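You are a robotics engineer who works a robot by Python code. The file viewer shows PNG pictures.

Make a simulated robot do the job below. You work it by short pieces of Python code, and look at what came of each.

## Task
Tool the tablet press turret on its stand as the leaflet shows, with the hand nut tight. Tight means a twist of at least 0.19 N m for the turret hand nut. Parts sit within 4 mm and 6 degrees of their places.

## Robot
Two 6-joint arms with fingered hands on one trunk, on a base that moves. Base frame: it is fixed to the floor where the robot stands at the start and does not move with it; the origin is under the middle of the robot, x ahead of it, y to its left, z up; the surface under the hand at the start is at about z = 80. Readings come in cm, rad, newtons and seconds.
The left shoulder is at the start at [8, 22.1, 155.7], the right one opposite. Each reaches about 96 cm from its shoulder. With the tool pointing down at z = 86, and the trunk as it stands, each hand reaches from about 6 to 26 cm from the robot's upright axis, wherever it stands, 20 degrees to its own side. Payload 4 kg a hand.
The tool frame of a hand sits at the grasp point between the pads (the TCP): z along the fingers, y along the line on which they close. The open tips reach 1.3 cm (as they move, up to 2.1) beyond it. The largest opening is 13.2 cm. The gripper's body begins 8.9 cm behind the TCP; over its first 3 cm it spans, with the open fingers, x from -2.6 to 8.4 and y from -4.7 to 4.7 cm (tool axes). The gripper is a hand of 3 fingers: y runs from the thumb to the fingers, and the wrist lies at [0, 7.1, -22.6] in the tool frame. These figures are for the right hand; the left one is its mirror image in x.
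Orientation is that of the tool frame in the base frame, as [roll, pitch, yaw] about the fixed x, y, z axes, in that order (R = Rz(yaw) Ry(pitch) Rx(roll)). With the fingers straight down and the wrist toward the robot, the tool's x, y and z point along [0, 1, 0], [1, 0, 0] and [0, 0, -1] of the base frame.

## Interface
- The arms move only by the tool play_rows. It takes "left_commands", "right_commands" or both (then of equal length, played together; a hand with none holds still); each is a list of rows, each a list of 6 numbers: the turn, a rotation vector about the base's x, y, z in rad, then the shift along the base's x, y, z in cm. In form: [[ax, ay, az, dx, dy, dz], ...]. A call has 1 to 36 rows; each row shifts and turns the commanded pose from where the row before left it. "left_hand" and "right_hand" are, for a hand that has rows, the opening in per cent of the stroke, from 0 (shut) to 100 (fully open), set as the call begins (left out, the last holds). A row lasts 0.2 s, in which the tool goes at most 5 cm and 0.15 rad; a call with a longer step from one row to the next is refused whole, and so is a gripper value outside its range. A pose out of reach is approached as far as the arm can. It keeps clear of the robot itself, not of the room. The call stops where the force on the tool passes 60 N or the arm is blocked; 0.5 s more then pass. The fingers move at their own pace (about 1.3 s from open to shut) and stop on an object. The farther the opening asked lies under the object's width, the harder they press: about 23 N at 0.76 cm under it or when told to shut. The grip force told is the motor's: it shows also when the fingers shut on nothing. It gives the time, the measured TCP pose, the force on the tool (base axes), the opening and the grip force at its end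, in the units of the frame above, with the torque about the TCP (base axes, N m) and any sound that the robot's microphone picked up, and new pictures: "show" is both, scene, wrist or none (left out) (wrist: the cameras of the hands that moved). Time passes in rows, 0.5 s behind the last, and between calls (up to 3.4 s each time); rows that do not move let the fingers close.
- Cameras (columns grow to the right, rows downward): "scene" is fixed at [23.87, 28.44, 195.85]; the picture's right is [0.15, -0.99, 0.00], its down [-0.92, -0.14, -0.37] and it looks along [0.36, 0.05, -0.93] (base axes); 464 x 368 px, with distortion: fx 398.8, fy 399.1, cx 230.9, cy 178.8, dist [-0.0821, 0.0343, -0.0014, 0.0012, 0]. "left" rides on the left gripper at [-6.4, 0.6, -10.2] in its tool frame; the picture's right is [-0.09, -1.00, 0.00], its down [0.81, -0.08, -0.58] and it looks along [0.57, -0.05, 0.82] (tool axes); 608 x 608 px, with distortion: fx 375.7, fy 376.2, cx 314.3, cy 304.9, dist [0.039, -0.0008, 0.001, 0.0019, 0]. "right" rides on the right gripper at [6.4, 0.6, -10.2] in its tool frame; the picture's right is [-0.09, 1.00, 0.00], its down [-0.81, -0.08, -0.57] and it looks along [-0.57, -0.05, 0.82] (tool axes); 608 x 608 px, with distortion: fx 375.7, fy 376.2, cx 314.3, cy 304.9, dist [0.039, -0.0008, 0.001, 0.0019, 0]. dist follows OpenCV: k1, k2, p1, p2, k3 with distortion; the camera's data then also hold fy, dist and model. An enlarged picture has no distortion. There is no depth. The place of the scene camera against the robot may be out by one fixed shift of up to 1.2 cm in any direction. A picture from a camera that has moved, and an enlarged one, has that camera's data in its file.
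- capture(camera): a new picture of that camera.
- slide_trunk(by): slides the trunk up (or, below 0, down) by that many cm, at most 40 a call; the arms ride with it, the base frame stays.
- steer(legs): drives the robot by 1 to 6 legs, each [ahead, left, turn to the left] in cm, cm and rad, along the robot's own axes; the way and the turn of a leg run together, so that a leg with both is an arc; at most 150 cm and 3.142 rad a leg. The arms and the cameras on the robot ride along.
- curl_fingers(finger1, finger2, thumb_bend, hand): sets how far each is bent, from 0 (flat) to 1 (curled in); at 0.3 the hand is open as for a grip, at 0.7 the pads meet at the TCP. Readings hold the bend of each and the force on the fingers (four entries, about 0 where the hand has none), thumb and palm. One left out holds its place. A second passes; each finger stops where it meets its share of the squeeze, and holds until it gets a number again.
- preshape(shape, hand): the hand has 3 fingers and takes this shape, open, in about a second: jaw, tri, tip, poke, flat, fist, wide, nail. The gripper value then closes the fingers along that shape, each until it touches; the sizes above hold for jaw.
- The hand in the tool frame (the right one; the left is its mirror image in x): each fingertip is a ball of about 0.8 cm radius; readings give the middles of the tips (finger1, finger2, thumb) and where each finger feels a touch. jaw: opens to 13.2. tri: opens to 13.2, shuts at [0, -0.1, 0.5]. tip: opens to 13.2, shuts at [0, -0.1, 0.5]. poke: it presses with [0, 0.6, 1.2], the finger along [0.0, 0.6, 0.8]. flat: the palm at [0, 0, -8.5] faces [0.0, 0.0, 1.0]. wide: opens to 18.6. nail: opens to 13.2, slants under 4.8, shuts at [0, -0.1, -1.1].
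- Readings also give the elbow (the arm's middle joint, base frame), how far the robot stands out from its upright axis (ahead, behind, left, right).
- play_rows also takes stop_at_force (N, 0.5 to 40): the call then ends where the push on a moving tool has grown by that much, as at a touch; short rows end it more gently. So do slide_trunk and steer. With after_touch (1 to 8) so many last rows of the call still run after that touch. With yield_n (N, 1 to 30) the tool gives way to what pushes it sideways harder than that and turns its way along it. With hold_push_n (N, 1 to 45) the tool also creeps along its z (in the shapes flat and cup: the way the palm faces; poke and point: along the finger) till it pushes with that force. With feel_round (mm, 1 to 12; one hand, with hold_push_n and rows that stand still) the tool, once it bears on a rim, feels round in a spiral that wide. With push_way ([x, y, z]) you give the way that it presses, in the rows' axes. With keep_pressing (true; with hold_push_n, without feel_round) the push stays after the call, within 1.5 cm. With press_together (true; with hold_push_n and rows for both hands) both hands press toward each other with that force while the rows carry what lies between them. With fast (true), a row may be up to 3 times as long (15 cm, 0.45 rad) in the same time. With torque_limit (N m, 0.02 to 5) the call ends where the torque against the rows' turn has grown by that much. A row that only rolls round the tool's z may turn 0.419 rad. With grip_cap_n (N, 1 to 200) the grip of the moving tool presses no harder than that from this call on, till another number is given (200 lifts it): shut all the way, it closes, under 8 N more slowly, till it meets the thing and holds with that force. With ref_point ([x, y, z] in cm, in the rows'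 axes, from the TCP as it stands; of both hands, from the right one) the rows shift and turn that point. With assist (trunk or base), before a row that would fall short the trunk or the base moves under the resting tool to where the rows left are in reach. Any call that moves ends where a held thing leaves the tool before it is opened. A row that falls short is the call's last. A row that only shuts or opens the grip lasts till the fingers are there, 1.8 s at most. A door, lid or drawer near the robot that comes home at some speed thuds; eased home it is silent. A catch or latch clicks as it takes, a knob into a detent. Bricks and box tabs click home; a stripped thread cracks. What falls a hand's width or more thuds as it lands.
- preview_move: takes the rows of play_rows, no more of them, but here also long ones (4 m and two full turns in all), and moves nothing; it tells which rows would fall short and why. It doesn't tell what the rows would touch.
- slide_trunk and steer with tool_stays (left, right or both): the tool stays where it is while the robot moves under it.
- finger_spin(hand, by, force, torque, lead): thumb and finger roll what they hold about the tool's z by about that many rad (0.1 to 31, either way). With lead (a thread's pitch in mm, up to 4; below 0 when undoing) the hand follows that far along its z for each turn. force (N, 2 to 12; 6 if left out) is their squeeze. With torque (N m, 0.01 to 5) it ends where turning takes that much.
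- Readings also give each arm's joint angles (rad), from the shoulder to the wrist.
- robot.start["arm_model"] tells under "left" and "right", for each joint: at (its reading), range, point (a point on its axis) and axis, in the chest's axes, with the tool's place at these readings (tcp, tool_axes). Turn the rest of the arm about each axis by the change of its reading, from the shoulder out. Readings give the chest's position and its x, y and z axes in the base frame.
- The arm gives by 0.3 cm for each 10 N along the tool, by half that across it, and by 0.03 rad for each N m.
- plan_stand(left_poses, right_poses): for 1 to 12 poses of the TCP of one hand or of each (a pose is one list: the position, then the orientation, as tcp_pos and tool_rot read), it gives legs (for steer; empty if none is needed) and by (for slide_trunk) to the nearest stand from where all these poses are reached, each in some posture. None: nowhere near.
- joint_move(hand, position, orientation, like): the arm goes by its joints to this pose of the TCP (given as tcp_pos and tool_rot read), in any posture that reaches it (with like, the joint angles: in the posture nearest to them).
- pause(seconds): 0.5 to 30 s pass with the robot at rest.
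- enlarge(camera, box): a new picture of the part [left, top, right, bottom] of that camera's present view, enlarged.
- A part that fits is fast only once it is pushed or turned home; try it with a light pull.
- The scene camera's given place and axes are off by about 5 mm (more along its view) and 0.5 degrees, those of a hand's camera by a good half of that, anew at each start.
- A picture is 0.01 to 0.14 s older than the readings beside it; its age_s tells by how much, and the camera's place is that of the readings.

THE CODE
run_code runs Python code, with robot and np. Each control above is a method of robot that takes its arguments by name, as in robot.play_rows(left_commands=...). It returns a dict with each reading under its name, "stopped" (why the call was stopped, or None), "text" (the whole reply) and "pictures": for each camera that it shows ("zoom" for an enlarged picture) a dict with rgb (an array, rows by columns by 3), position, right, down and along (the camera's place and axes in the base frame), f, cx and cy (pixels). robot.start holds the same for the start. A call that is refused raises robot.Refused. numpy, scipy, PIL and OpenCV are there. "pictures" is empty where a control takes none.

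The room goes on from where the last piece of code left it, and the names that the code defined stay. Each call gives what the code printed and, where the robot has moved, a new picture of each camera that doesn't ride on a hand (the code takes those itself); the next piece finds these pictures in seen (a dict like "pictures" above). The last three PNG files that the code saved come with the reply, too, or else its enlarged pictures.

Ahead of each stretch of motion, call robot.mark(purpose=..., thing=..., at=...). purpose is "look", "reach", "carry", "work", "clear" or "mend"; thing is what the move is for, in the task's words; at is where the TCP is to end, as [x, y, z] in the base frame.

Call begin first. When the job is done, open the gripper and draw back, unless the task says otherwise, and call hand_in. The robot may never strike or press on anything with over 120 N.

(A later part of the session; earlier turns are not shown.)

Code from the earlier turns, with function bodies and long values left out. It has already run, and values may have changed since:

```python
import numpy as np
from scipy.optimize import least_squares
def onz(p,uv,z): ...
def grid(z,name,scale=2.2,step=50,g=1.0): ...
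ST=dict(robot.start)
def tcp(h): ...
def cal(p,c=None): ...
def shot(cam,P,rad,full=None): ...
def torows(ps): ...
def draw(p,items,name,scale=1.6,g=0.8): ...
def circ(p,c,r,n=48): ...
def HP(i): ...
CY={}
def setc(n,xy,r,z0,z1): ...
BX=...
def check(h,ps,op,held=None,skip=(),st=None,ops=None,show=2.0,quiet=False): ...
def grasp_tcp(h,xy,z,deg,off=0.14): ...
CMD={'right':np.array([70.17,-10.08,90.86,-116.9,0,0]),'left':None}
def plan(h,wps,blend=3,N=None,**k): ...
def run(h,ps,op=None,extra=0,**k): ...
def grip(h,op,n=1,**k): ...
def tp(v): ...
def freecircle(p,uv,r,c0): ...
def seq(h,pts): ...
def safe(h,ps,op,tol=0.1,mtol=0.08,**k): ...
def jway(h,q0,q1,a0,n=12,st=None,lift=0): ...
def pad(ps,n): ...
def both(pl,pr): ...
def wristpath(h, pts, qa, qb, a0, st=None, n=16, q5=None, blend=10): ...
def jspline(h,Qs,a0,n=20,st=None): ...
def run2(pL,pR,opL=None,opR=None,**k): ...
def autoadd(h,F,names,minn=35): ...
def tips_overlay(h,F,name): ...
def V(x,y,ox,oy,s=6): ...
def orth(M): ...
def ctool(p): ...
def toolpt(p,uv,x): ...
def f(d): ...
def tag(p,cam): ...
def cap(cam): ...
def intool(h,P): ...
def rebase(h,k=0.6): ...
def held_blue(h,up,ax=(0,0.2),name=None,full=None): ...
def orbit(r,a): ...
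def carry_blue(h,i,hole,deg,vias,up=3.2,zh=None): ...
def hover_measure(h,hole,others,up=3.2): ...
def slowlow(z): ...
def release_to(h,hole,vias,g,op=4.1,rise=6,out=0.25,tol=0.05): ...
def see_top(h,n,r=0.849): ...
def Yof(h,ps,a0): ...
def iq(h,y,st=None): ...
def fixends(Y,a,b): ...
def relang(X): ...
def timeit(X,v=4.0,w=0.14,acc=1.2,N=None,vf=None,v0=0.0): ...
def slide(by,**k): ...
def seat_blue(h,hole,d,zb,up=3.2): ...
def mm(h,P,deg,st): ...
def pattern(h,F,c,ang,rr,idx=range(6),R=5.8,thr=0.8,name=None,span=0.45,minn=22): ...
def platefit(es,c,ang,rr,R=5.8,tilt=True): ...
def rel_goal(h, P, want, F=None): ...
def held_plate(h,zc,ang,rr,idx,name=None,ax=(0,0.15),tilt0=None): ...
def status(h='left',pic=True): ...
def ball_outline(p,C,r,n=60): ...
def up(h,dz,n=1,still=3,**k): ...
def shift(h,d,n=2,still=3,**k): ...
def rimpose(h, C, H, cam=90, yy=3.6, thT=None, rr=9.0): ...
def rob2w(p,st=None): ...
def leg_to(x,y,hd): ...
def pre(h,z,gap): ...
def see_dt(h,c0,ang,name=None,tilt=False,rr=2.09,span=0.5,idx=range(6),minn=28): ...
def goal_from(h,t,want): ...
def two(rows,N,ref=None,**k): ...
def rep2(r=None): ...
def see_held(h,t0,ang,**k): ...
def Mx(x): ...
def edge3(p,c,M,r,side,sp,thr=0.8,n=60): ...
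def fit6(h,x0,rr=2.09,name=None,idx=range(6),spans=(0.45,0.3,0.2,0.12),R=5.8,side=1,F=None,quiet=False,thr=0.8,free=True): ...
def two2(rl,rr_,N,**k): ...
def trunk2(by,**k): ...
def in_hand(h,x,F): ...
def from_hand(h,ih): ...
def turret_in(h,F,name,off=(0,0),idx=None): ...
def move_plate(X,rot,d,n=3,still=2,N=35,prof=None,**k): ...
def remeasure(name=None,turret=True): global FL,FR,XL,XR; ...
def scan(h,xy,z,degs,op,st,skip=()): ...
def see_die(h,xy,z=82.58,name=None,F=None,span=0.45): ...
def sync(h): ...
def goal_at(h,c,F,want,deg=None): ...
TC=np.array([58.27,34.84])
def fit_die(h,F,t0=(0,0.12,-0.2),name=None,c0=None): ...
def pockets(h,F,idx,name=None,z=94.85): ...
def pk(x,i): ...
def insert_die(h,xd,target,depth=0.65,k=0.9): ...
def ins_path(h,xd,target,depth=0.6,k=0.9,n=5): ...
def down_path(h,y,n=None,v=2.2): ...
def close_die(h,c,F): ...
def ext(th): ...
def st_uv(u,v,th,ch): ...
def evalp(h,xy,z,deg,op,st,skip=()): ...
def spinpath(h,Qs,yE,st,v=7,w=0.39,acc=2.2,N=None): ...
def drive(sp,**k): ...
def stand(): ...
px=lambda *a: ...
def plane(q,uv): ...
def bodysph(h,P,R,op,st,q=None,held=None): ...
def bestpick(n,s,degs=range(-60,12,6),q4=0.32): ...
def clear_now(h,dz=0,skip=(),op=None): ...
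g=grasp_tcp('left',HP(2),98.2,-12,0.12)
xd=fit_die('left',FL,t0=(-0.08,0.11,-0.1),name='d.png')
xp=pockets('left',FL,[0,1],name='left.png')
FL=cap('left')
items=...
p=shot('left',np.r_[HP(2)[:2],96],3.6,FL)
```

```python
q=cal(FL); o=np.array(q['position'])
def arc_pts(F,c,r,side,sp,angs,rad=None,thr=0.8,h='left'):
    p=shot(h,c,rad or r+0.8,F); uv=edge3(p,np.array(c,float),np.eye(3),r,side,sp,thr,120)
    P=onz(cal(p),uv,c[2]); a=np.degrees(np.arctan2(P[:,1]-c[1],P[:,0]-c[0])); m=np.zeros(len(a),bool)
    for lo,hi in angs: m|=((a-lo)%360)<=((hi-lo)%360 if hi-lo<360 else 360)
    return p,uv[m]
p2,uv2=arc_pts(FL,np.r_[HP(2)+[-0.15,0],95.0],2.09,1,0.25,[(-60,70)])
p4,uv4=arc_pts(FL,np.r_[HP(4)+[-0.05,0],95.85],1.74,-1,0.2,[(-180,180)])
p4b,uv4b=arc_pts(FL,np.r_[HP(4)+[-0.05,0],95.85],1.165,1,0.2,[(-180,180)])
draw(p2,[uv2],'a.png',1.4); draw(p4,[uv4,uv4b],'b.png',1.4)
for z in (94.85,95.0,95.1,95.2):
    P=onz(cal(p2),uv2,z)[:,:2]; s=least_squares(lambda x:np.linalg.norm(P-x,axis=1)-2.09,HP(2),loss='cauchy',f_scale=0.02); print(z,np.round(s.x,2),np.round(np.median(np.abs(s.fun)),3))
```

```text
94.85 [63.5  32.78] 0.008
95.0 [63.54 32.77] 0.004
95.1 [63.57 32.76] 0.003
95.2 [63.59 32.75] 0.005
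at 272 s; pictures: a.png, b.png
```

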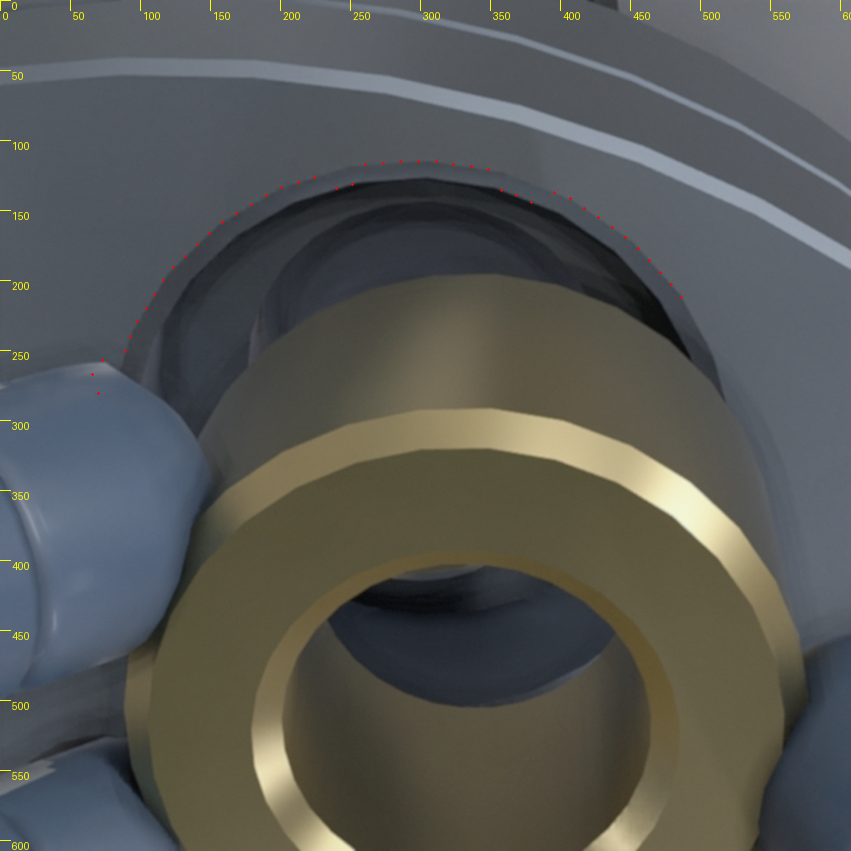

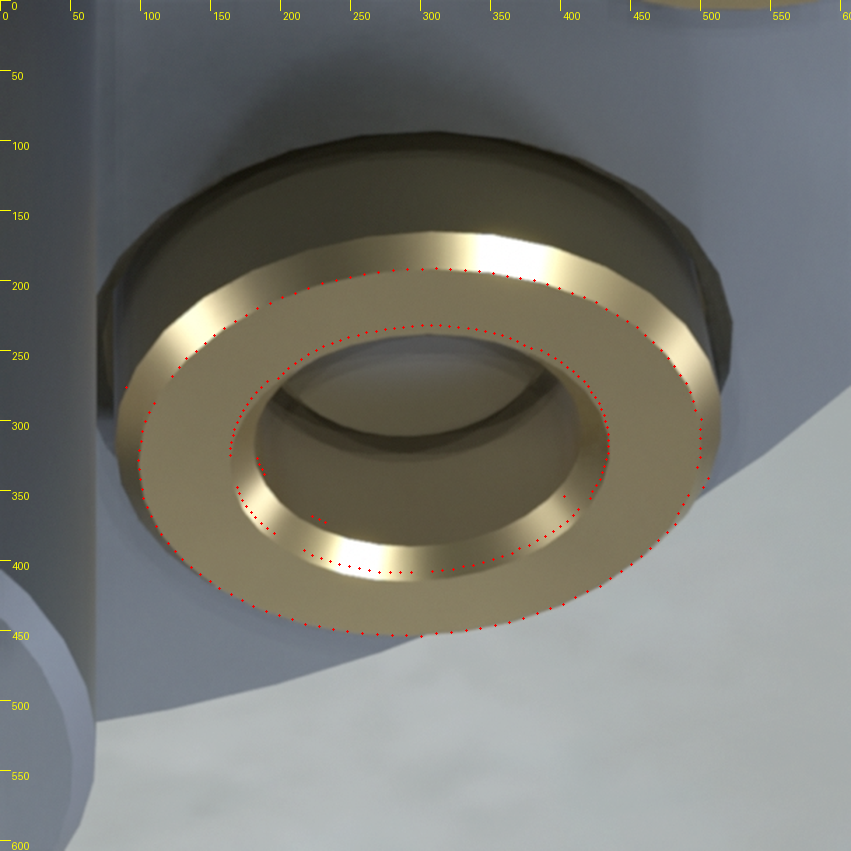

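```python
c4=freecircle(p4,uv4,1.74,np.r_[HP(4),95.8]); print('die4',np.round(c4,2),'vs',np.round(HP(4),2))
xd=fit_die('left',FL)
zt=c4[2]-0.83
P=onz(cal(p2),uv2,zt)[:,:2]; s=least_squares(lambda x:np.linalg.norm(P-x,axis=1)-2.09,HP(2),loss='cauchy',f_scale=0.02); tg=np.r_[s.x,zt]; print(np.round(tg,2),'dist h2-h4',np.linalg.norm(tg[:2]-c4[:2]),5.8*3**.5)
print('delta',np.round(tg-xd[:3],2))
```

```text
die4 [53.7  31.25 95.95] vs [53.73 31.23]
left die top [63.48 32.41 98.49] tilt [-0.005  0.031] inl [61, 64] in hand [-0.1   0.11 -0.08]
[63.57 32.75 95.12] dist h2-h4 9.987451939819337 10.045894683899487
delta [ 0.09  0.34 -3.37]
at 272 s; pictures: 963_zoom.png
```

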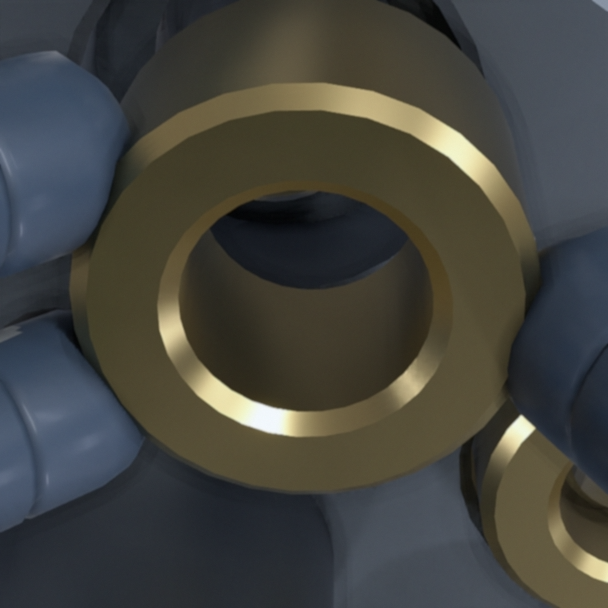

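```python
ps=ins_path('left',xd,tg,depth=0.5,k=0.7); print(np.round(ps.Y,3))
robot.mark(purpose='carry',thing='die',at=[float(v) for v in ps.Y[-1][:3]])
r=run('left',ps,stop_at_force=4)
FL=cap('left'); xd2=fit_die('left',FL); grid(FL,'a.png',1.4)
```

```text
[[ 63.643  32.601  98.2   -12.      0.      0.   ]
 [ 63.698  32.808  97.891 -12.      0.002  -0.013]
 [ 63.735  32.945  97.429 -12.      0.003  -0.022]
 [ 63.735  32.945  97.162 -12.      0.003  -0.022]
 [ 63.735  32.945  96.895 -12.      0.003  -0.022]
 [ 63.735  32.945  96.629 -12.      0.003  -0.022]]
t 274.3 stop stopped in row 5 (left hand): the force on the tool changed by as much as was asked; the commanded pose now lies on the row's line, as far along as the tool got left tcp [63.42, 32.71, 96.91] cam -11.9 z-axis [ 0.025  0.008 -1.   ] F [-1.9, 1.3, 0.1] T [0.02, 0.0, 0.01] open 3.23 grip 10.5 q [0.611, -0.009, 0.0, 1.66, 0.618, -1.34, 1.962] chest 158.13
  >> left joints allow a turn about the tool's z of: [1.047, -0.873]
  >> stops so far: 1, the hardest at 88 N
  >> stopped in row 5 (left hand): the force on the tool changed by as much as was asked; the commanded pose now lies on the row's line, as far along as the tool got
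left die top [63.54 32.71 96.94] tilt [-0.015 -0.01 ] inl [68, 70] in hand [-0.07  0.18 -0.12]
at 274 s; pictures: scene, a.png
```

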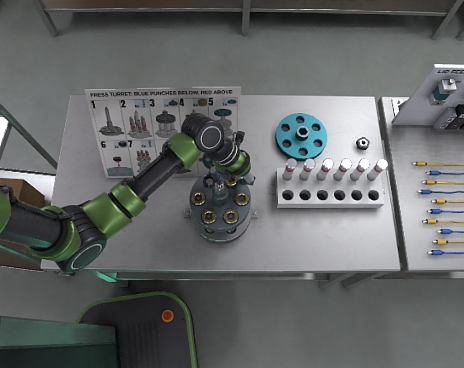

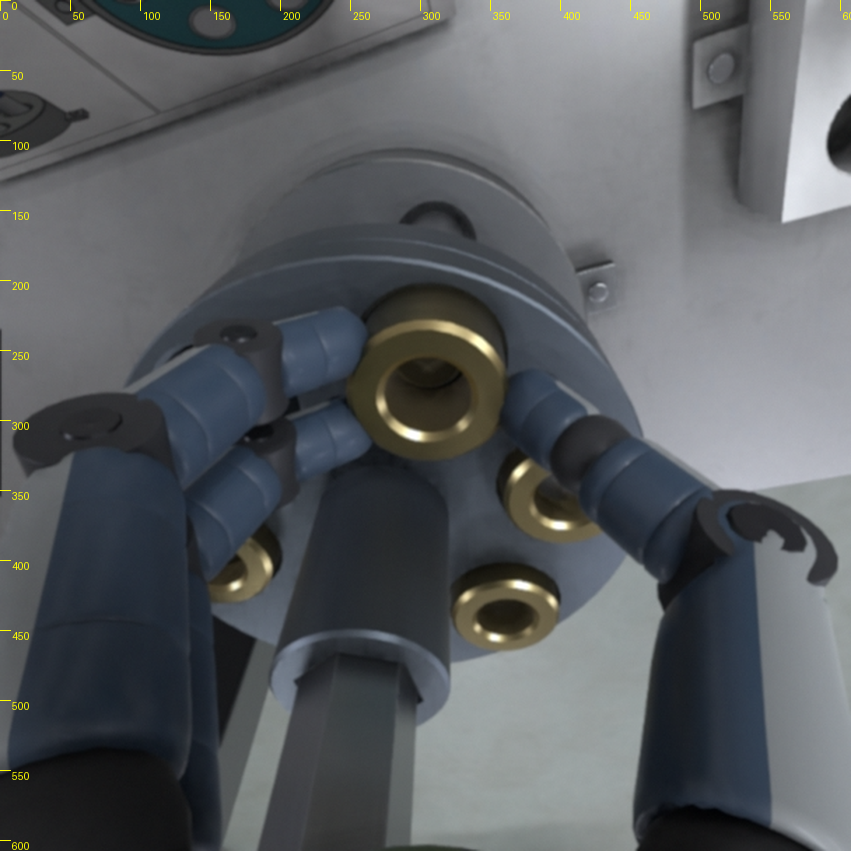

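```python
p4,uv4=arc_pts(FL,np.r_[HP(4),95.9],1.74,-1,0.25,[(-180,180)]); c4=freecircle(p4,uv4,1.74,np.r_[HP(4),95.8]); print(np.round(c4,2),'die top above seated',xd2[2]-c4[2],'dist',np.linalg.norm(xd2[:2]-c4[:2]))
assert xd2[2]-c4[2]<1.2
robot.mark(purpose='clear',thing='die',at=[float(v) for v in CMD['left'][:3]])
r=grip('left',4.1)
FL=cap('left'); xd3=fit_die('left',FL,c0=np.r_[xd2[:2],c4[2]]); grid(FL,'a.png',1.4)
p4,uv4=arc_pts(FL,np.r_[HP(4),95.9],1.74,-1,0.25,[(-180,180)]); c4=freecircle(p4,uv4,1.74,np.r_[HP(4),95.8]); print(np.round(c4,2))
```

```text
[53.61 31.22 95.67] die top above seated 1.2706780363954664 dist 10.031610688255634
Traceback (most recent call last):
  File "code182", line 3, in <module>
    assert xd2[2]-c4[2]<1.2
           ^^^^^^^^^^^^^^^^
AssertionError
at 274 s; pictures: 968_zoom.png
```

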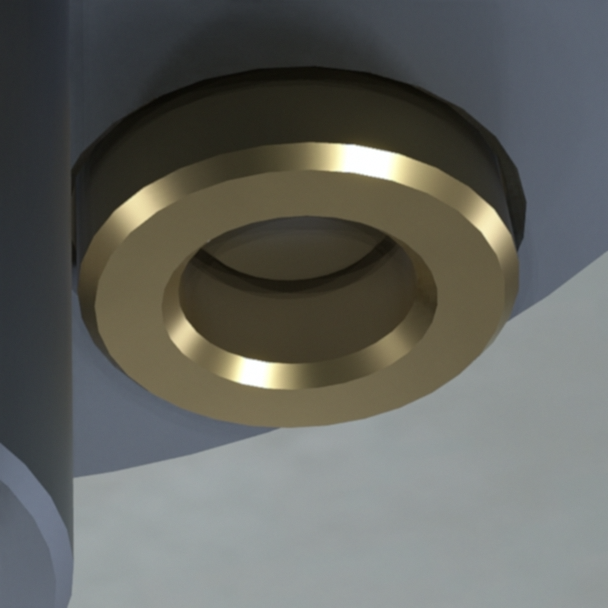

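```python
zt=c4[2]-0.83
p=shot('left',np.r_[xd2[:2],95.5],3.0,FL); draw(p,[circ(p,np.r_[xd2[:2],zt],2.09)],'a.png',1.6,g=0.6)
p2,uv2=arc_pts(FL,np.r_[xd2[:2],zt],2.09,1,0.2,[(-60,70)]); draw(p2,[uv2],'b.png',1.4,g=0.6)
P=onz(cal(p2),uv2,zt)[:,:2]; s=least_squares(lambda x:np.linalg.norm(P-x,axis=1)-2.09,HP(2),loss='cauchy',f_scale=0.02); print(np.round(s.x,2),xd2,CMD['left'])
```

```text
[63.5  32.73] [63.536 32.709 96.941 -0.015 -0.01 ] [ 63.42   32.71   96.91  -11.886   0.008  -0.025]
at 274 s; pictures: a.png, b.png
```

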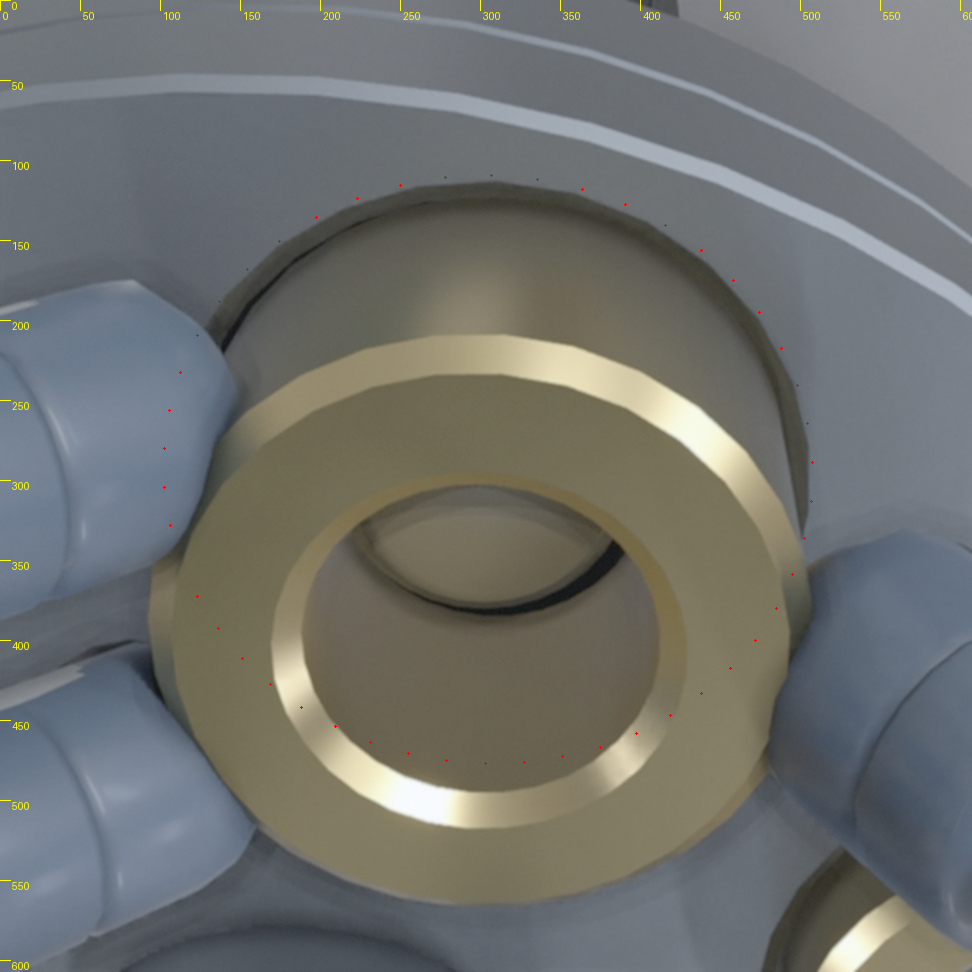

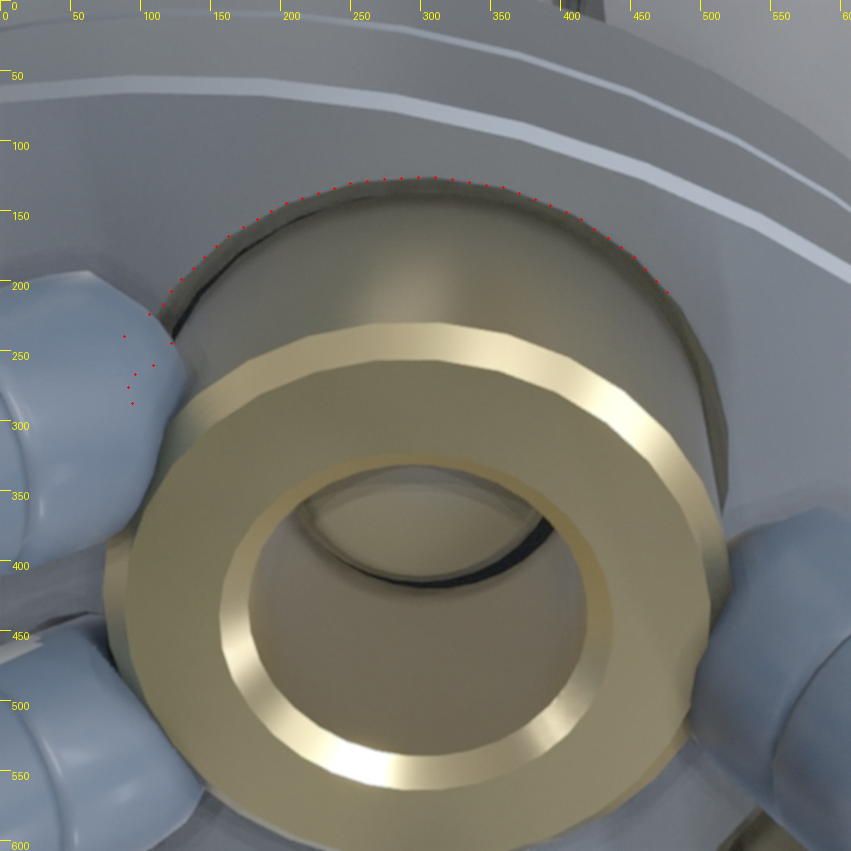

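```python
c=CMD['left'].copy()
ps=seq('left',[[c[0]-0.07,c[1]+0.04,c[2]-0.12],[c[0]-0.07,c[1]+0.04,c[2]-0.38]])
robot.mark(purpose='carry',thing='die',at=[float(v) for v in ps.Y[-1][:3]])
r=run('left',ps,stop_at_force=4)
FL=cap('left'); xd2=fit_die('left',FL)
p4,uv4=arc_pts(FL,np.r_[HP(4),95.8],1.74,-1,0.25,[(-180,180)]); c4=freecircle(p4,uv4,1.74,np.r_[HP(4),95.8]); print(np.round(c4,2),'die top above seated',xd2[2]-c4[2],'dist',np.linalg.norm(xd2[:2]-c4[:2]))
grid(FL,'a.png',1.2)
```

```text
t 275.1 stop None left tcp [63.44, 32.63, 96.36] cam -11.8 z-axis [ 0.025  0.007 -1.   ] F [-0.6, 1.4, -1.1] T [0.04, 0.03, -0.02] open 3.2 grip 10.0 q [0.609, -0.01, 0.0, 1.649, 0.62, -1.332, 1.955] chest 158.15
  >> left joints allow a turn about the tool's z of: [1.047, -0.873]
  >> stops so far: 1, the hardest at 88 N
   err [ 0.09  -0.12  -0.17   0.057 -0.001  0.   ]
left die top [63.56 32.74 96.41] tilt [0.007 0.006] inl [68, 70] in hand [-0.09  0.14 -0.09]
[53.68 31.3  95.65] die top above seated 0.7578051810058355 dist 9.985704123594116
at 275 s; pictures: scene, a.png
```

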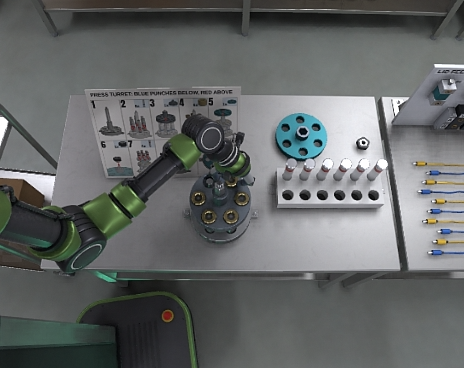

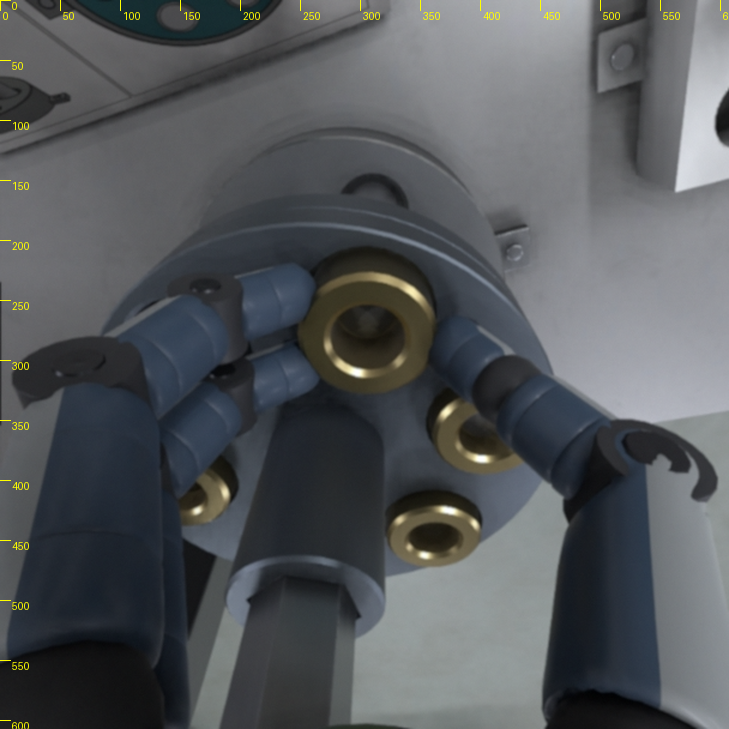

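```python
robot.mark(purpose='clear',thing='die',at=[float(v) for v in CMD['left'][:3]])
r=grip('left',4.1)
FL=cap('left'); xd3=fit_die('left',FL,c0=np.r_[xd2[:2],c4[2]]); grid(FL,'a.png',1.2)
p4,uv4=arc_pts(FL,np.r_[HP(4),95.8],1.74,-1,0.25,[(-180,180)]); c4=freecircle(p4,uv4,1.74,np.r_[HP(4),95.8]); print(np.round(c4,2))
print({k:v for k,v in CY.items()}); print(BX)
```

```text
t 276.5 stop None left tcp [63.28, 32.67, 96.41] cam -11.8 z-axis [ 0.024  0.006 -1.   ] F [0.3, -0.3, 0.5] T [-0.04, -0.02, -0.04] open 4.02 grip 0.0 q [0.609, -0.012, 0.0, 1.651, 0.62, -1.332, 1.955] chest 158.16
  >> left joints allow a turn about the tool's z of: [1.047, -0.873]
  >> stops so far: 1, the hardest at 88 N
   tips [[-1.18, 2.81, 0.54], [1.24, 2.76, 0.48], [0.01, -2.87, 0.46]] ff [0.1, 0.0, 0.0, 0.0, 0.1, 0.0] meanF [0.04, 0.25, -0.49]
left die top [63.54 32.68 95.74] tilt [-0.001 -0.001] inl [72, 64] in hand [-0.09  0.2   0.76]
[53.65 31.18 95.74]
{'r0': array([72.045, 16.66 ,  1.6  , 80.   , 94.3  ]), 'r1': array([72.817, 11.528,  1.6  , 80.   , 94.3  ]), 'r2': array([73.595,  6.394,  1.6  , 80.   , 94.3  ]), 'r3': array([74.382,  1.265,  1.6  , 80.   , 94.3  ]), 'r4': array([75.16 , -3.866,  1.6  , 80.   , 94.3  ]), 'r5': array([75.943, -8.995,  1.6  , 80.   , 94.3  ]), 'base': array([58.219, 34.788,  9.   , 80.   , 83.8  ]), 'collar': array([58.219, 34.788,  2.2  , 80.   , 91.55 ]), 'hex': array([ 58.219,  34.788,   1.42 ,  80.   , 105.25 ]), 'stud': array([ 58.219,  34.788,   0.6  ,  80.   , 106.6  ]), 'teal': array([87.6, 13.3,  8.4, 80. , 82.4]), 'tealhub': array([87.6, 13.3,  2.2, 80. , 85.5]), 'nut': array([88.2, -6.7,  2.4, 80. , 82.6]), 'dt': array([58.28, 34.83,  8.3 , 91.5 , 94.85]), 'dthub': array([ 58.28,  34.83,   2.1 ,  91.5 , 100.55]), 'd0': array([0. , 0. , 0.1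, 0. , 1. ]), 'd1': array([0. , 0. , 0.1, 0. , 1. ]), 'd2': array([0. , 0. , 0.1, 0. , 1. ]), 'd3': array([0. , 0. , 0.1, 0. , 1. ]), 'dA': array([0. , 0. , 0.1, 0. , 1. ]), 'dB': array([92.144, 63.542,  1.9  , 80.   , 82.6  ]), 'cage': array([58.28, 34.83,  7.1 , 80.  , 91.5 ]), 'D3': array([59.132, 29.104,  1.9  , 94.   , 95.7  ]), 'D5': array([52.872, 36.961,  1.9  , 94.   , 95.7  ]), 'D4': array([53.734, 31.226,  1.9  , 94.   , 95.7  ]), 'D0': array([57.408, 40.576,  1.9  , 94.   , 95.7  ])}
{'leaflet': (array([75.209, 54.809, 93.353]), array([[-0.178,  0.984,  0.   ],
       [ 0.478,  0.087,  0.874],
       [ 0.86 ,  0.155, -0.486]]), array([21.8  , 15.048,  0.2  ])), 'rack': (array([70.92 ,  3.419, 82.1  ]), array([[ 0.989,  0.148,  0.   ],
       [-0.148,  0.989,  0.   ],
       [ 0.   ,  0.   ,  1.   ]]), array([ 5.8, 16. ,  2.1])), 'bench': (array([ 79.414, -18.415,  77.3  ]), array([[ 0.989,  0.148,  0.   ],
       [-0.148,  0.989,  0.   ],
       [ 0.   ,  0.   ,  1.   ]]), array([ 30.3, 110. ,   3. ])), 'panel': (array([107.799, -44.49 ,  98.   ]), array([[ 0.989,  0.148,  0.   ],
       [-0.148,  0.989,  0.   ],
       [ 0.   ,  0.   ,  1.   ]]), array([ 8., 35., 18.])), 'trolley': (array([ 55.364, 149.879,  55.   ]), array([[ 0.989,  0.148,  0.   ],
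       [-0.148,  0.989,  0.   ],
       [ 0.   ,  0.   ,  1.   ]]), array([23., 40., 55.])), 'strut': (array([76.909, 53.51 , 80.3  ]), array([[ 0.989,  0.148,  0.   ],
       [-0.148,  0.989,  0.   ],
       [ 0.   ,  0.   ,  1.   ]]), array([10.6, 21. ,  0.3])), 'rib1': (array([81.719, 41.086, 88.351]), array([[-0.444, -0.067,  0.893],
       [-0.148,  0.989,  0.   ],
       [ 0.884,  0.133,  0.449]]), array([9.794, 0.6  , 2.   ])), 'rib2': (array([77.934, 66.304, 88.351]), array([[-0.444, -0.067,  0.893],
       [-0.148,  0.989,  0.   ],
       [ 0.884,  0.133,  0.449]]), array([9.794, 0.6  , 2.   ]))}
at 277 s; pictures: scene, a.png
```

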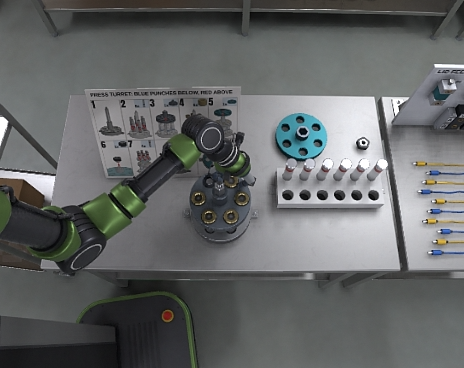

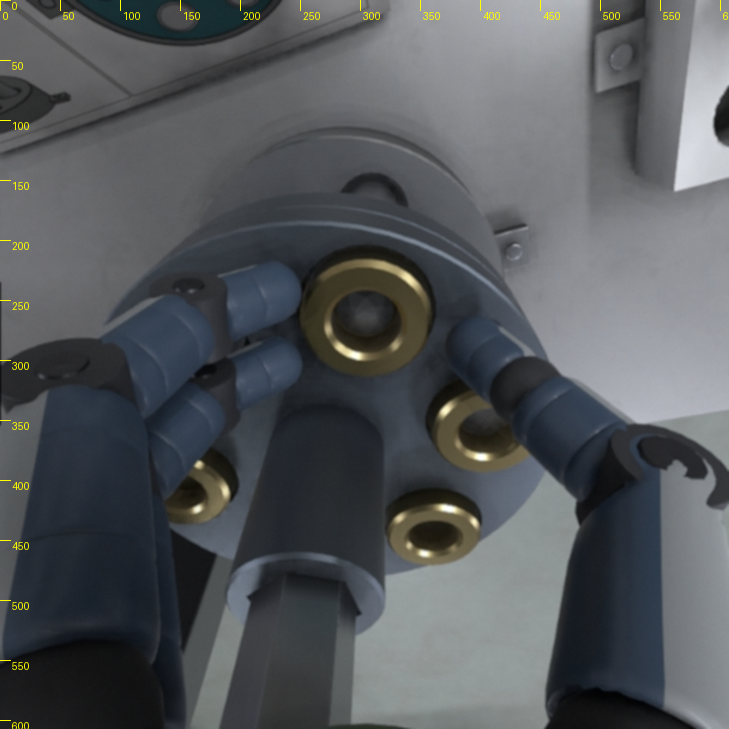

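```python
setc('D2',HP(2),1.9,94,95.7)
st=stand(); print(st, CMD['left'])
for deg in (-30,-25,-20,-15,-10,-5,0):
    for ch in (143,143.5,144,144.25,144.5,145):
        m,d,nn,q_=evalp('left',CY['dB'][:2],82.48,deg,5.0,(*st[:3],ch),('dB','bench','strut'))
        print(deg,ch,round(float(m),2),round(float(d),2),nn,None if q_ is None else np.round(q_[3],2),end=' | ')
    print()
```

```text
(np.float64(10.662994138849099), np.float64(63.541742320500994), -1.26346693718169, 157.76) [ 63.35   32.75   96.53  -11.886   0.008  -0.025]
-30 143 -9.0 -9.0  nan | -30 143.5 -9.0 -9.0  nan | -30 144 -9.0 -9.0  nan | -30 144.25 -9.0 -9.0  nan | -30 144.5 -9.0 -9.0  nan | -30 145 -9.0 -9.0  nan | 
-25 143 0.24 2.11 leaflet 0.27 | -25 143.5 -9.0 -9.0  nan | -25 144 -9.0 -9.0  nan | -25 144.25 -9.0 -9.0  nan | -25 144.5 -9.0 -9.0  nan | -25 145 -9.0 -9.0  nan | 
-20 143 0.41 0.72 leaflet 0.44 | -20 143.5 0.33 1.36 leaflet 0.37 | -20 144 -9.0 -9.0  nan | -20 144.25 -9.0 -9.0  nan | -20 144.5 -9.0 -9.0  nan | -20 145 -9.0 -9.0  nan | 
-15 143 0.42 -0.1 leaflet 0.54 | -15 143.5 0.44 0.35 leaflet 0.49 | -15 144 0.39 0.88 leaflet 0.42 | -15 144.25 0.35 1.2 leaflet 0.39 | -15 144.5 0.3 1.62 leaflet 0.33 | -15 145 -9.0 -9.0  nan | 
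-10 143 0.44 -0.69 leaflet 0.61 | -10 143.5 0.46 -0.34 leaflet 0.57 | -10 144 0.47 0.05 leaflet 0.53 | -10 144.25 0.47 0.26 leaflet 0.5 | -10 144.5 0.44 0.49 leaflet 0.47 | -10 145 0.37 1.03 leaflet 0.4 | 
-5 143 0.47 -1.23 leaflet 0.67 | -5 143.5 0.47 -0.92 leaflet 0.64 | -5 144 0.47 -0.58 leaflet 0.6 | -5 144.25 0.47 -0.41 leaflet 0.58 | -5 144.5 0.47 -0.22 leaflet 0.56 | -5 145 0.47 0.17 leaflet 0.51 | 
0 143 0.47 -1.68 leaflet 0.73 | 0 143.5 0.47 -1.41 leaflet 0.7 | 0 144 0.47 -1.12 leaflet 0.67 | 0 144.25 0.47 -0.98 leaflet 0.65 | 0 144.5 0.47 -0.82 leaflet 0.63 | 0 145 0.47 -0.5 leaflet 0.59 |
at 277 s; pictures: none, as the robot has not moved
```

```python
print(ST['chest position'],[ST[k] for k in ST if 'chest' in k])
q=np.array(ST['left_joint angles'])
```

```text
[10.83, 63.28, 158.16] [[10.83, 63.28, 158.16], [[0.3025, -0.9531, -0.0012], [0.9531, 0.3025, -0.0004], [0.0007, -0.0011, 1.0]]]
at 277 s; pictures: none, as the robot has not moved
```

```python
DROP=13.5; c=CMD['left'].copy(); g=grasp_tcp('left',CY['dB'][:2],82.48+DROP,-16,0.12); print(g)
for zt_,mid in ((111,(80,52)),(110.5,(82,55))):
    wps=[[c[0]+0.6,c[1],108.5,-10,0,0],[*mid,zt_,-2,0,0],[g[0],g[1],zt_-1,-10,0,0],[*g,0,0]]
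    ps=plan('left',wps,blend=4,v=4.5,acc=1.2); print(len(ps)); check('left',ps,lambda k:4.1 if k<1 else 5.0,skip=('D2',))
print(robot.preview_move(left_commands=torows(ps))['text'])
```

```text
[ 92.111  63.426  95.98  -16.   ]
23
left rows 22 joint margin 0.08 at 14.3 elbow min 0.35 max joint step 0.2 near: {'dt': (0.37, 0.0), 'stud': (0.6, 0.0), 'D3': (1.06, 0.0), 'hex': (1.49, 0.0), 'dthub': (1.68, 0.0)}
23
left rows 22 joint margin 0.09 at 14.7 elbow min 0.35 max joint step 0.2 near: {'dt': (0.37, 0.0), 'stud': (0.6, 0.0), 'D3': (1.06, 0.0), 'hex': (1.49, 0.0), 'dthub': (1.68, 0.0)}
every row is in reach
left fingertips at the last pose, as now bent (base frame): [[94.2, 65.8, 95.3], [91.9, 66.4, 95.3], [91.4, 60.6, 95.4]]
at 277 s; pictures: scene
```

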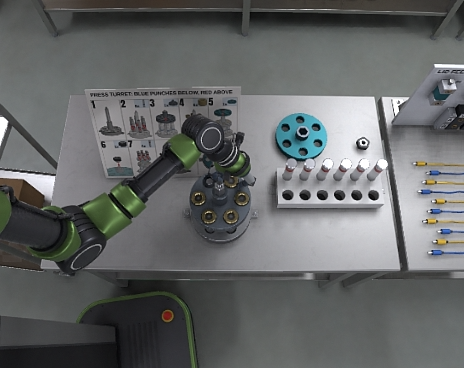

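```python
for c1,c2 in ((-2,-10),(5,0),(10,5),(-10,-16),(0,-3),(15,10)):
    wps=[[c[0]+0.6,c[1],108.5,-10,0,0],[80,52,111,c1,0,0],[g[0],g[1],110,c2,0,0],[*g,0,0]]
    ps=plan('left',wps,blend=4,v=4.5,acc=1.2); print(c1,c2,len(ps),end=' '); check('left',ps,5.0,skip=('D2',),show=3)
```

```text
-2 -10 23 left rows 22 joint margin 0.08 at 14.3 elbow min 0.35 max joint step 0.2 near: {'dt': (0.37, 0.0), 'stud': (0.6, 0.0), 'D3': (0.89, 0.0), 'hex': (1.49, 0.0), 'dthub': (1.88, 0.0), 'leaflet': (2.86, 12.7)}
5 0 23 left rows 22 joint margin 0.17 at 14.0 elbow min 0.35 max joint step 0.22 near: {'dt': (0.37, 0.0), 'stud': (0.6, 0.0), 'D3': (0.89, 0.0), 'hex': (1.49, 0.0), 'dthub': (1.88, 0.0), 'leaflet': (2.86, 12.7)}
10 5 23 left rows 22 joint margin 0.21 at 14.3 elbow min 0.35 max joint step 0.22 near: {'dt': (0.37, 0.0), 'stud': (0.6, 0.0), 'D3': (0.89, 0.0), 'hex': (1.49, 0.0), 'dthub': (1.88, 0.0), 'leaflet': (2.87, 13.0)}
-10 -16 23 left rows 22 joint margin 0.02 at 14.0 elbow min 0.35 max joint step 0.19 near: {'dt': (0.37, 0.0), 'stud': (0.6, 0.0), 'D3': (0.89, 0.0), 'hex': (1.49, 0.0), 'dthub': (1.88, 0.0), 'leaflet': (2.84, 13.0)}
0 -3 23 left rows 22 joint margin 0.13 at 13.7 elbow min 0.35 max joint step 0.21 near: {'dt': (0.37, 0.0), 'stud': (0.6, 0.0), 'D3': (0.89, 0.0), 'hex': (1.49, 0.0), 'dthub': (1.88, 0.0), 'leaflet': (2.86, 12.7)}
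15 10 23 left rows 22 joint margin 0.26 at 14.0 elbow min 0.35 max joint step 0.23 near: {'dt': (0.37, 0.0), 'stud': (0.6, 0.0), 'D3': (0.89, 0.0), 'hex': (1.49, 0.0), 'dthub': (1.88, 0.0), 'leaflet': (2.85, 13.0)}
at 277 s; pictures: none, as the robot has not moved
```

```python
wps=[[c[0]+0.6,c[1],108.5,-10,0,0],[80,52,111,3,0,0],[g[0],g[1],110,-1,0,0],[*g,0,0]]
ps=plan('left',wps,blend=4,v=4.5,acc=1.2); safe('left',ps,5.0,skip=('D2',))
robot.mark(purpose='reach',thing='die',at=[float(g[0]),float(g[1]),82.5])
r=run('left',ps,5.0)
FL=cap('left'); cB,t,_=see_die('left',CY['dB'][:2],name='b.png',F=FL); grid(FL,'a.png',1.3)
drop=(FL['tcp'][2]-cB[2])+0.1; print('drop',drop,clear_now('left',-drop,('bench','strut','dB')))
```

```text
left rows 22 joint margin 0.15 at 14.0 elbow min 0.35 max joint step 0.22 near: {'dt': (0.37, 0.0), 'stud': (0.6, 0.0), 'D3': (0.89, 0.0), 'hex': (1.49, 0.0), 'dthub': (1.88, 0.0)}
t 281.5 stop None left tcp [92.32, 63.34, 95.76] cam -16.0 z-axis [-0.005  0.001 -1.   ] F [-0.4, -0.1, -0.5] T [-0.01, 0.01, 0.01] open 4.97 grip 0.0 q [1.389, 0.901, 0.0, 0.19, 0.639, -1.443, 0.967] chest 158.05
  >> left joints allow a turn about the tool's z of: [0.0, 0.0]
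  >> stops so far: 1, the hardest at 88 N
   err [ 0.209 -0.086 -0.22   0.038  0.001  0.005]
left die [91.96 63.6  82.58] r 1.742 66 free [91.97 63.59 82.6 ] in hand [ 0.23  0.46 13.37]
drop 13.470175657122075 [(2.53, 'leaflet'), (7.22, 'rib2'), (15.6, 'rib1')]
at 281 s; pictures: scene, b.png, a.png
```

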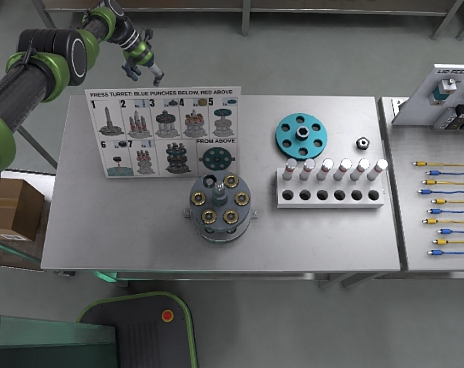

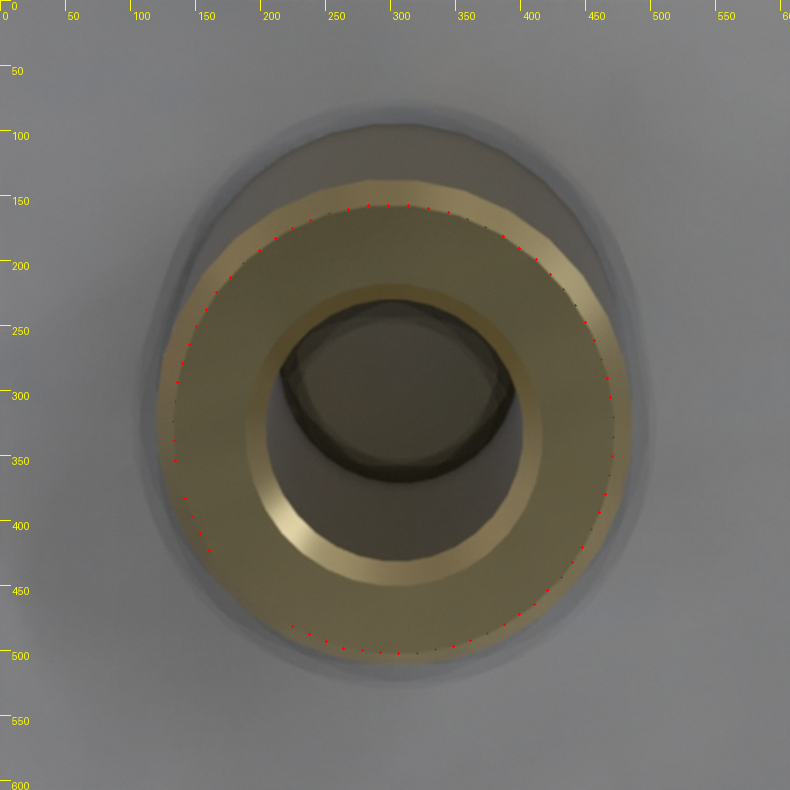

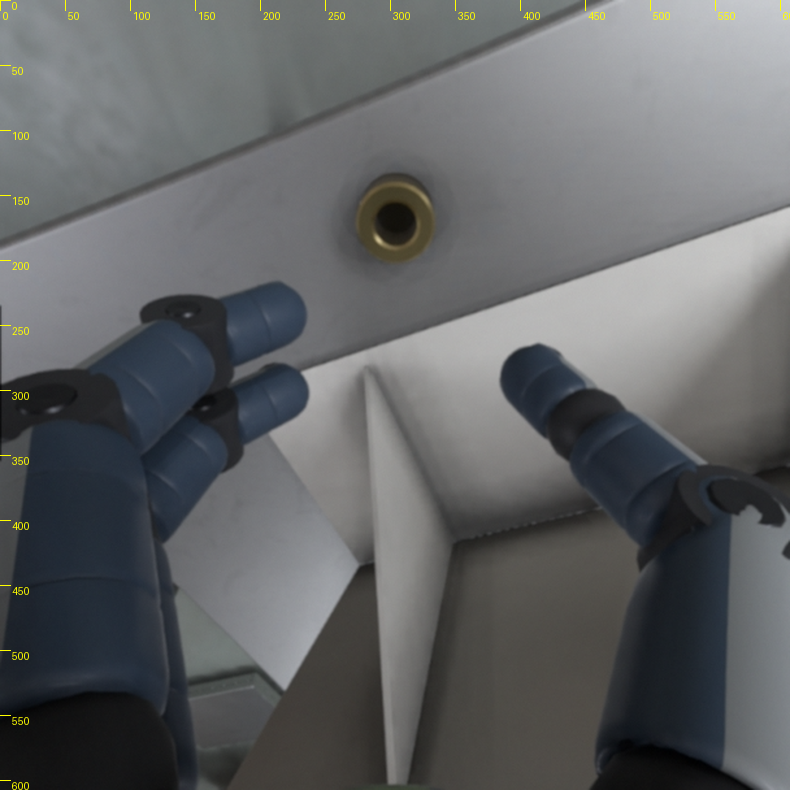

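```python
r=slide(-13.45)
FL=cap('left'); cB,t,_=see_die('left',cB[:2],name='b.png',F=FL); grid(FL,'a.png',1.3); print(clear_now('left',0,('bench','strut','dB')))
```

```text
t 283.7 stop None left tcp [92.21, 63.28, 82.44] cam -15.8 z-axis [-0.006 -0.001 -1.   ] F [0.3, 0.4, -0.1] T [0.02, 0.02, 0.01] open 4.97 grip 0.1 q [1.391, 0.902, 0.0, 0.188, 0.639, -1.442, 0.969] chest 144.67
  >> stops so far: 1, the hardest at 88 N
t 283.7 stop None right tcp [-5.15, 19.43, 96.6] cam 155.7 z-axis [-0.008  0.002 -1.   ] F [-0.4, 0.4, -0.3] T [0.0, 0.01, -0.02] open 4.1 grip 0.1 q [0.072, -0.33, 0.0, 2.346, -0.41, -1.443, -2.553] chest 144.67
  >> stops so far: 1, the hardest at 88 N
left die [92.2  63.57 82.58] r 1.73 71 free [92.16 63.58 82.52] in hand [0.29 0.38 0.01]
[(2.63, 'leaflet'), (7.13, 'rib2'), (15.55, 'rib1')]
at 284 s; pictures: scene, b.png, a.png
```

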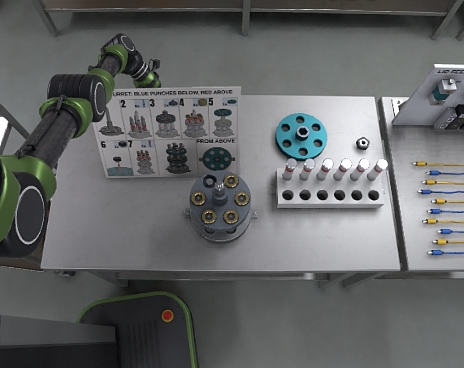

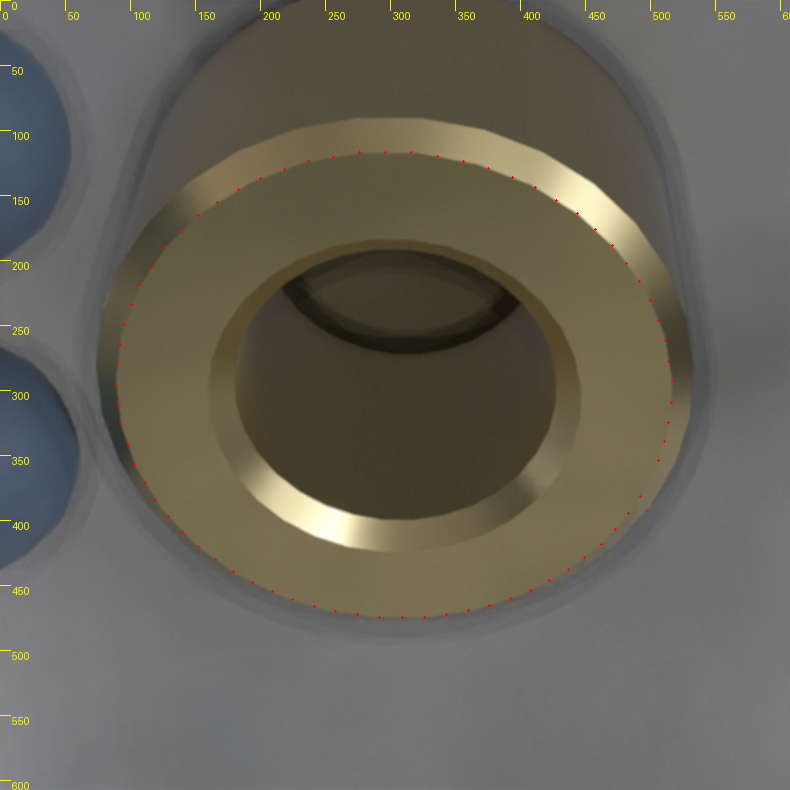

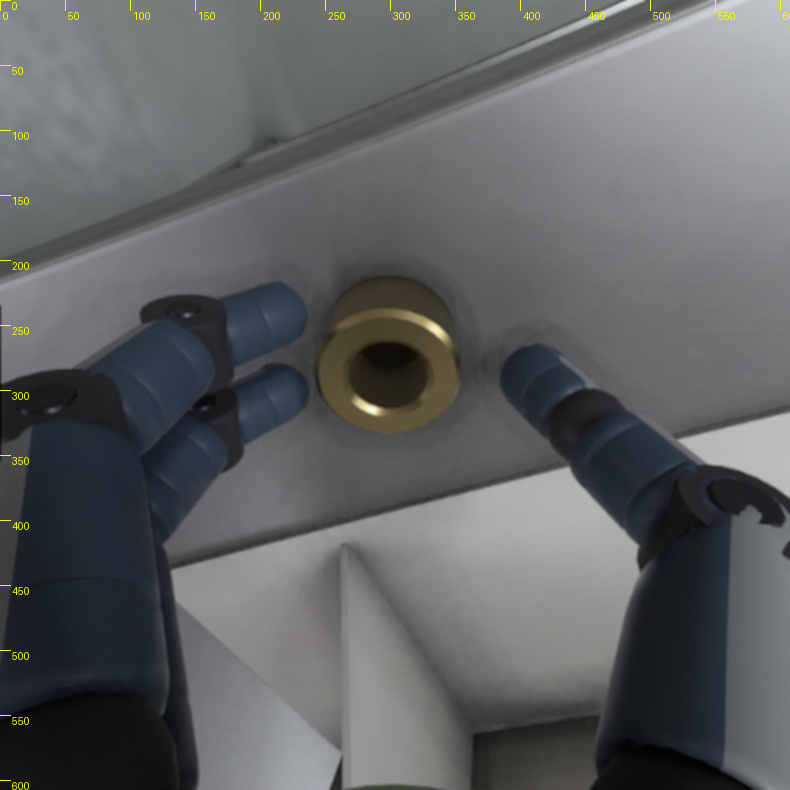

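```python
y=goal_at('left',cB,FL,[0,0.13,-0.14]); print(y-CMD['left'])
r=run('left',seq('left',[y,y]),2.5,grip_cap_n=10); print(ST['left_opening'],ST['left_grip_force'],ST['left_finger forces'])
FL=cap('left'); xd=fit_die('left',FL); print(clear_now('left',0,('bench','strut','dB')))
assert ST['left_grip_force']>7 and 3.0<ST['left_opening']<3.9
robot.mark(purpose='carry',thing='die',at=[float(HP(1)[0]),float(HP(1)[1]),96.6])
r=slide(13.45); setc('dB',(0,0),0.1,0,1)
FL=cap('left'); xd=fit_die('left',FL); grid(FL,'a.png',1.2)
```

```text
[-0.209  0.315 -0.147  0.     0.     0.   ]
t 284.7 stop None left tcp [92.04, 63.69, 82.37] cam -15.8 z-axis [-0.006 -0.001 -1.   ] F [0.8, 0.2, 0.0] T [0.0, -0.01, -0.03] open 3.41 grip 7.5 q [1.395, 0.857, 0.0, 0.278, 0.634, -1.48, 0.991] chest 144.67
  >> left joints allow a turn about the tool's z of: [0.0, -1.745]
  >> stops so far: 1, the hardest at 88 N
   err [ 0.137 -0.051 -0.013  0.21  -0.001  0.006]
3.41 7.5 [2.3, 1.9, 0.0, 0.0, 3.9, 0.0]
left die top [91.88 63.62 82.63] tilt [-0.006  0.002] inl [72, 71] in hand [ 0.13  0.14 -0.17]
[(1.91, 'leaflet'), (6.74, 'rib2'), (15.98, 'rib1')]
t 287.1 stop None left tcp [92.15, 63.53, 95.8] cam -15.8 z-axis [-0.006 -0.001 -1.   ] F [1.0, -0.1, -2.0] T [0.01, 0.06, -0.03] open 3.17 grip 10.1 q [1.396, 0.852, 0.0, 0.288, 0.635, -1.485, 0.993] chest 158.11
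  >> stops so far: 1, the hardest at 88 N
t 287.1 stop None right tcp [-4.97, 19.5, 110.02] cam 155.7 z-axis [-0.008  0.002 -1.   ] F [0.4, -0.5, 0.8] T [0.02, 0.01, 0.01] open 4.1 grip 0.0 q [0.072, -0.332, 0.0, 2.342, -0.41, -1.44, -2.553] chest 158.11
  >> stops so far: 1, the hardest at 88 N
left die top [92.02 63.59 96.02] tilt [-0.018 -0.001] inl [66, 51] in hand [ 0.12  0.15 -0.15]
at 287 s; pictures: scene, a.png
```

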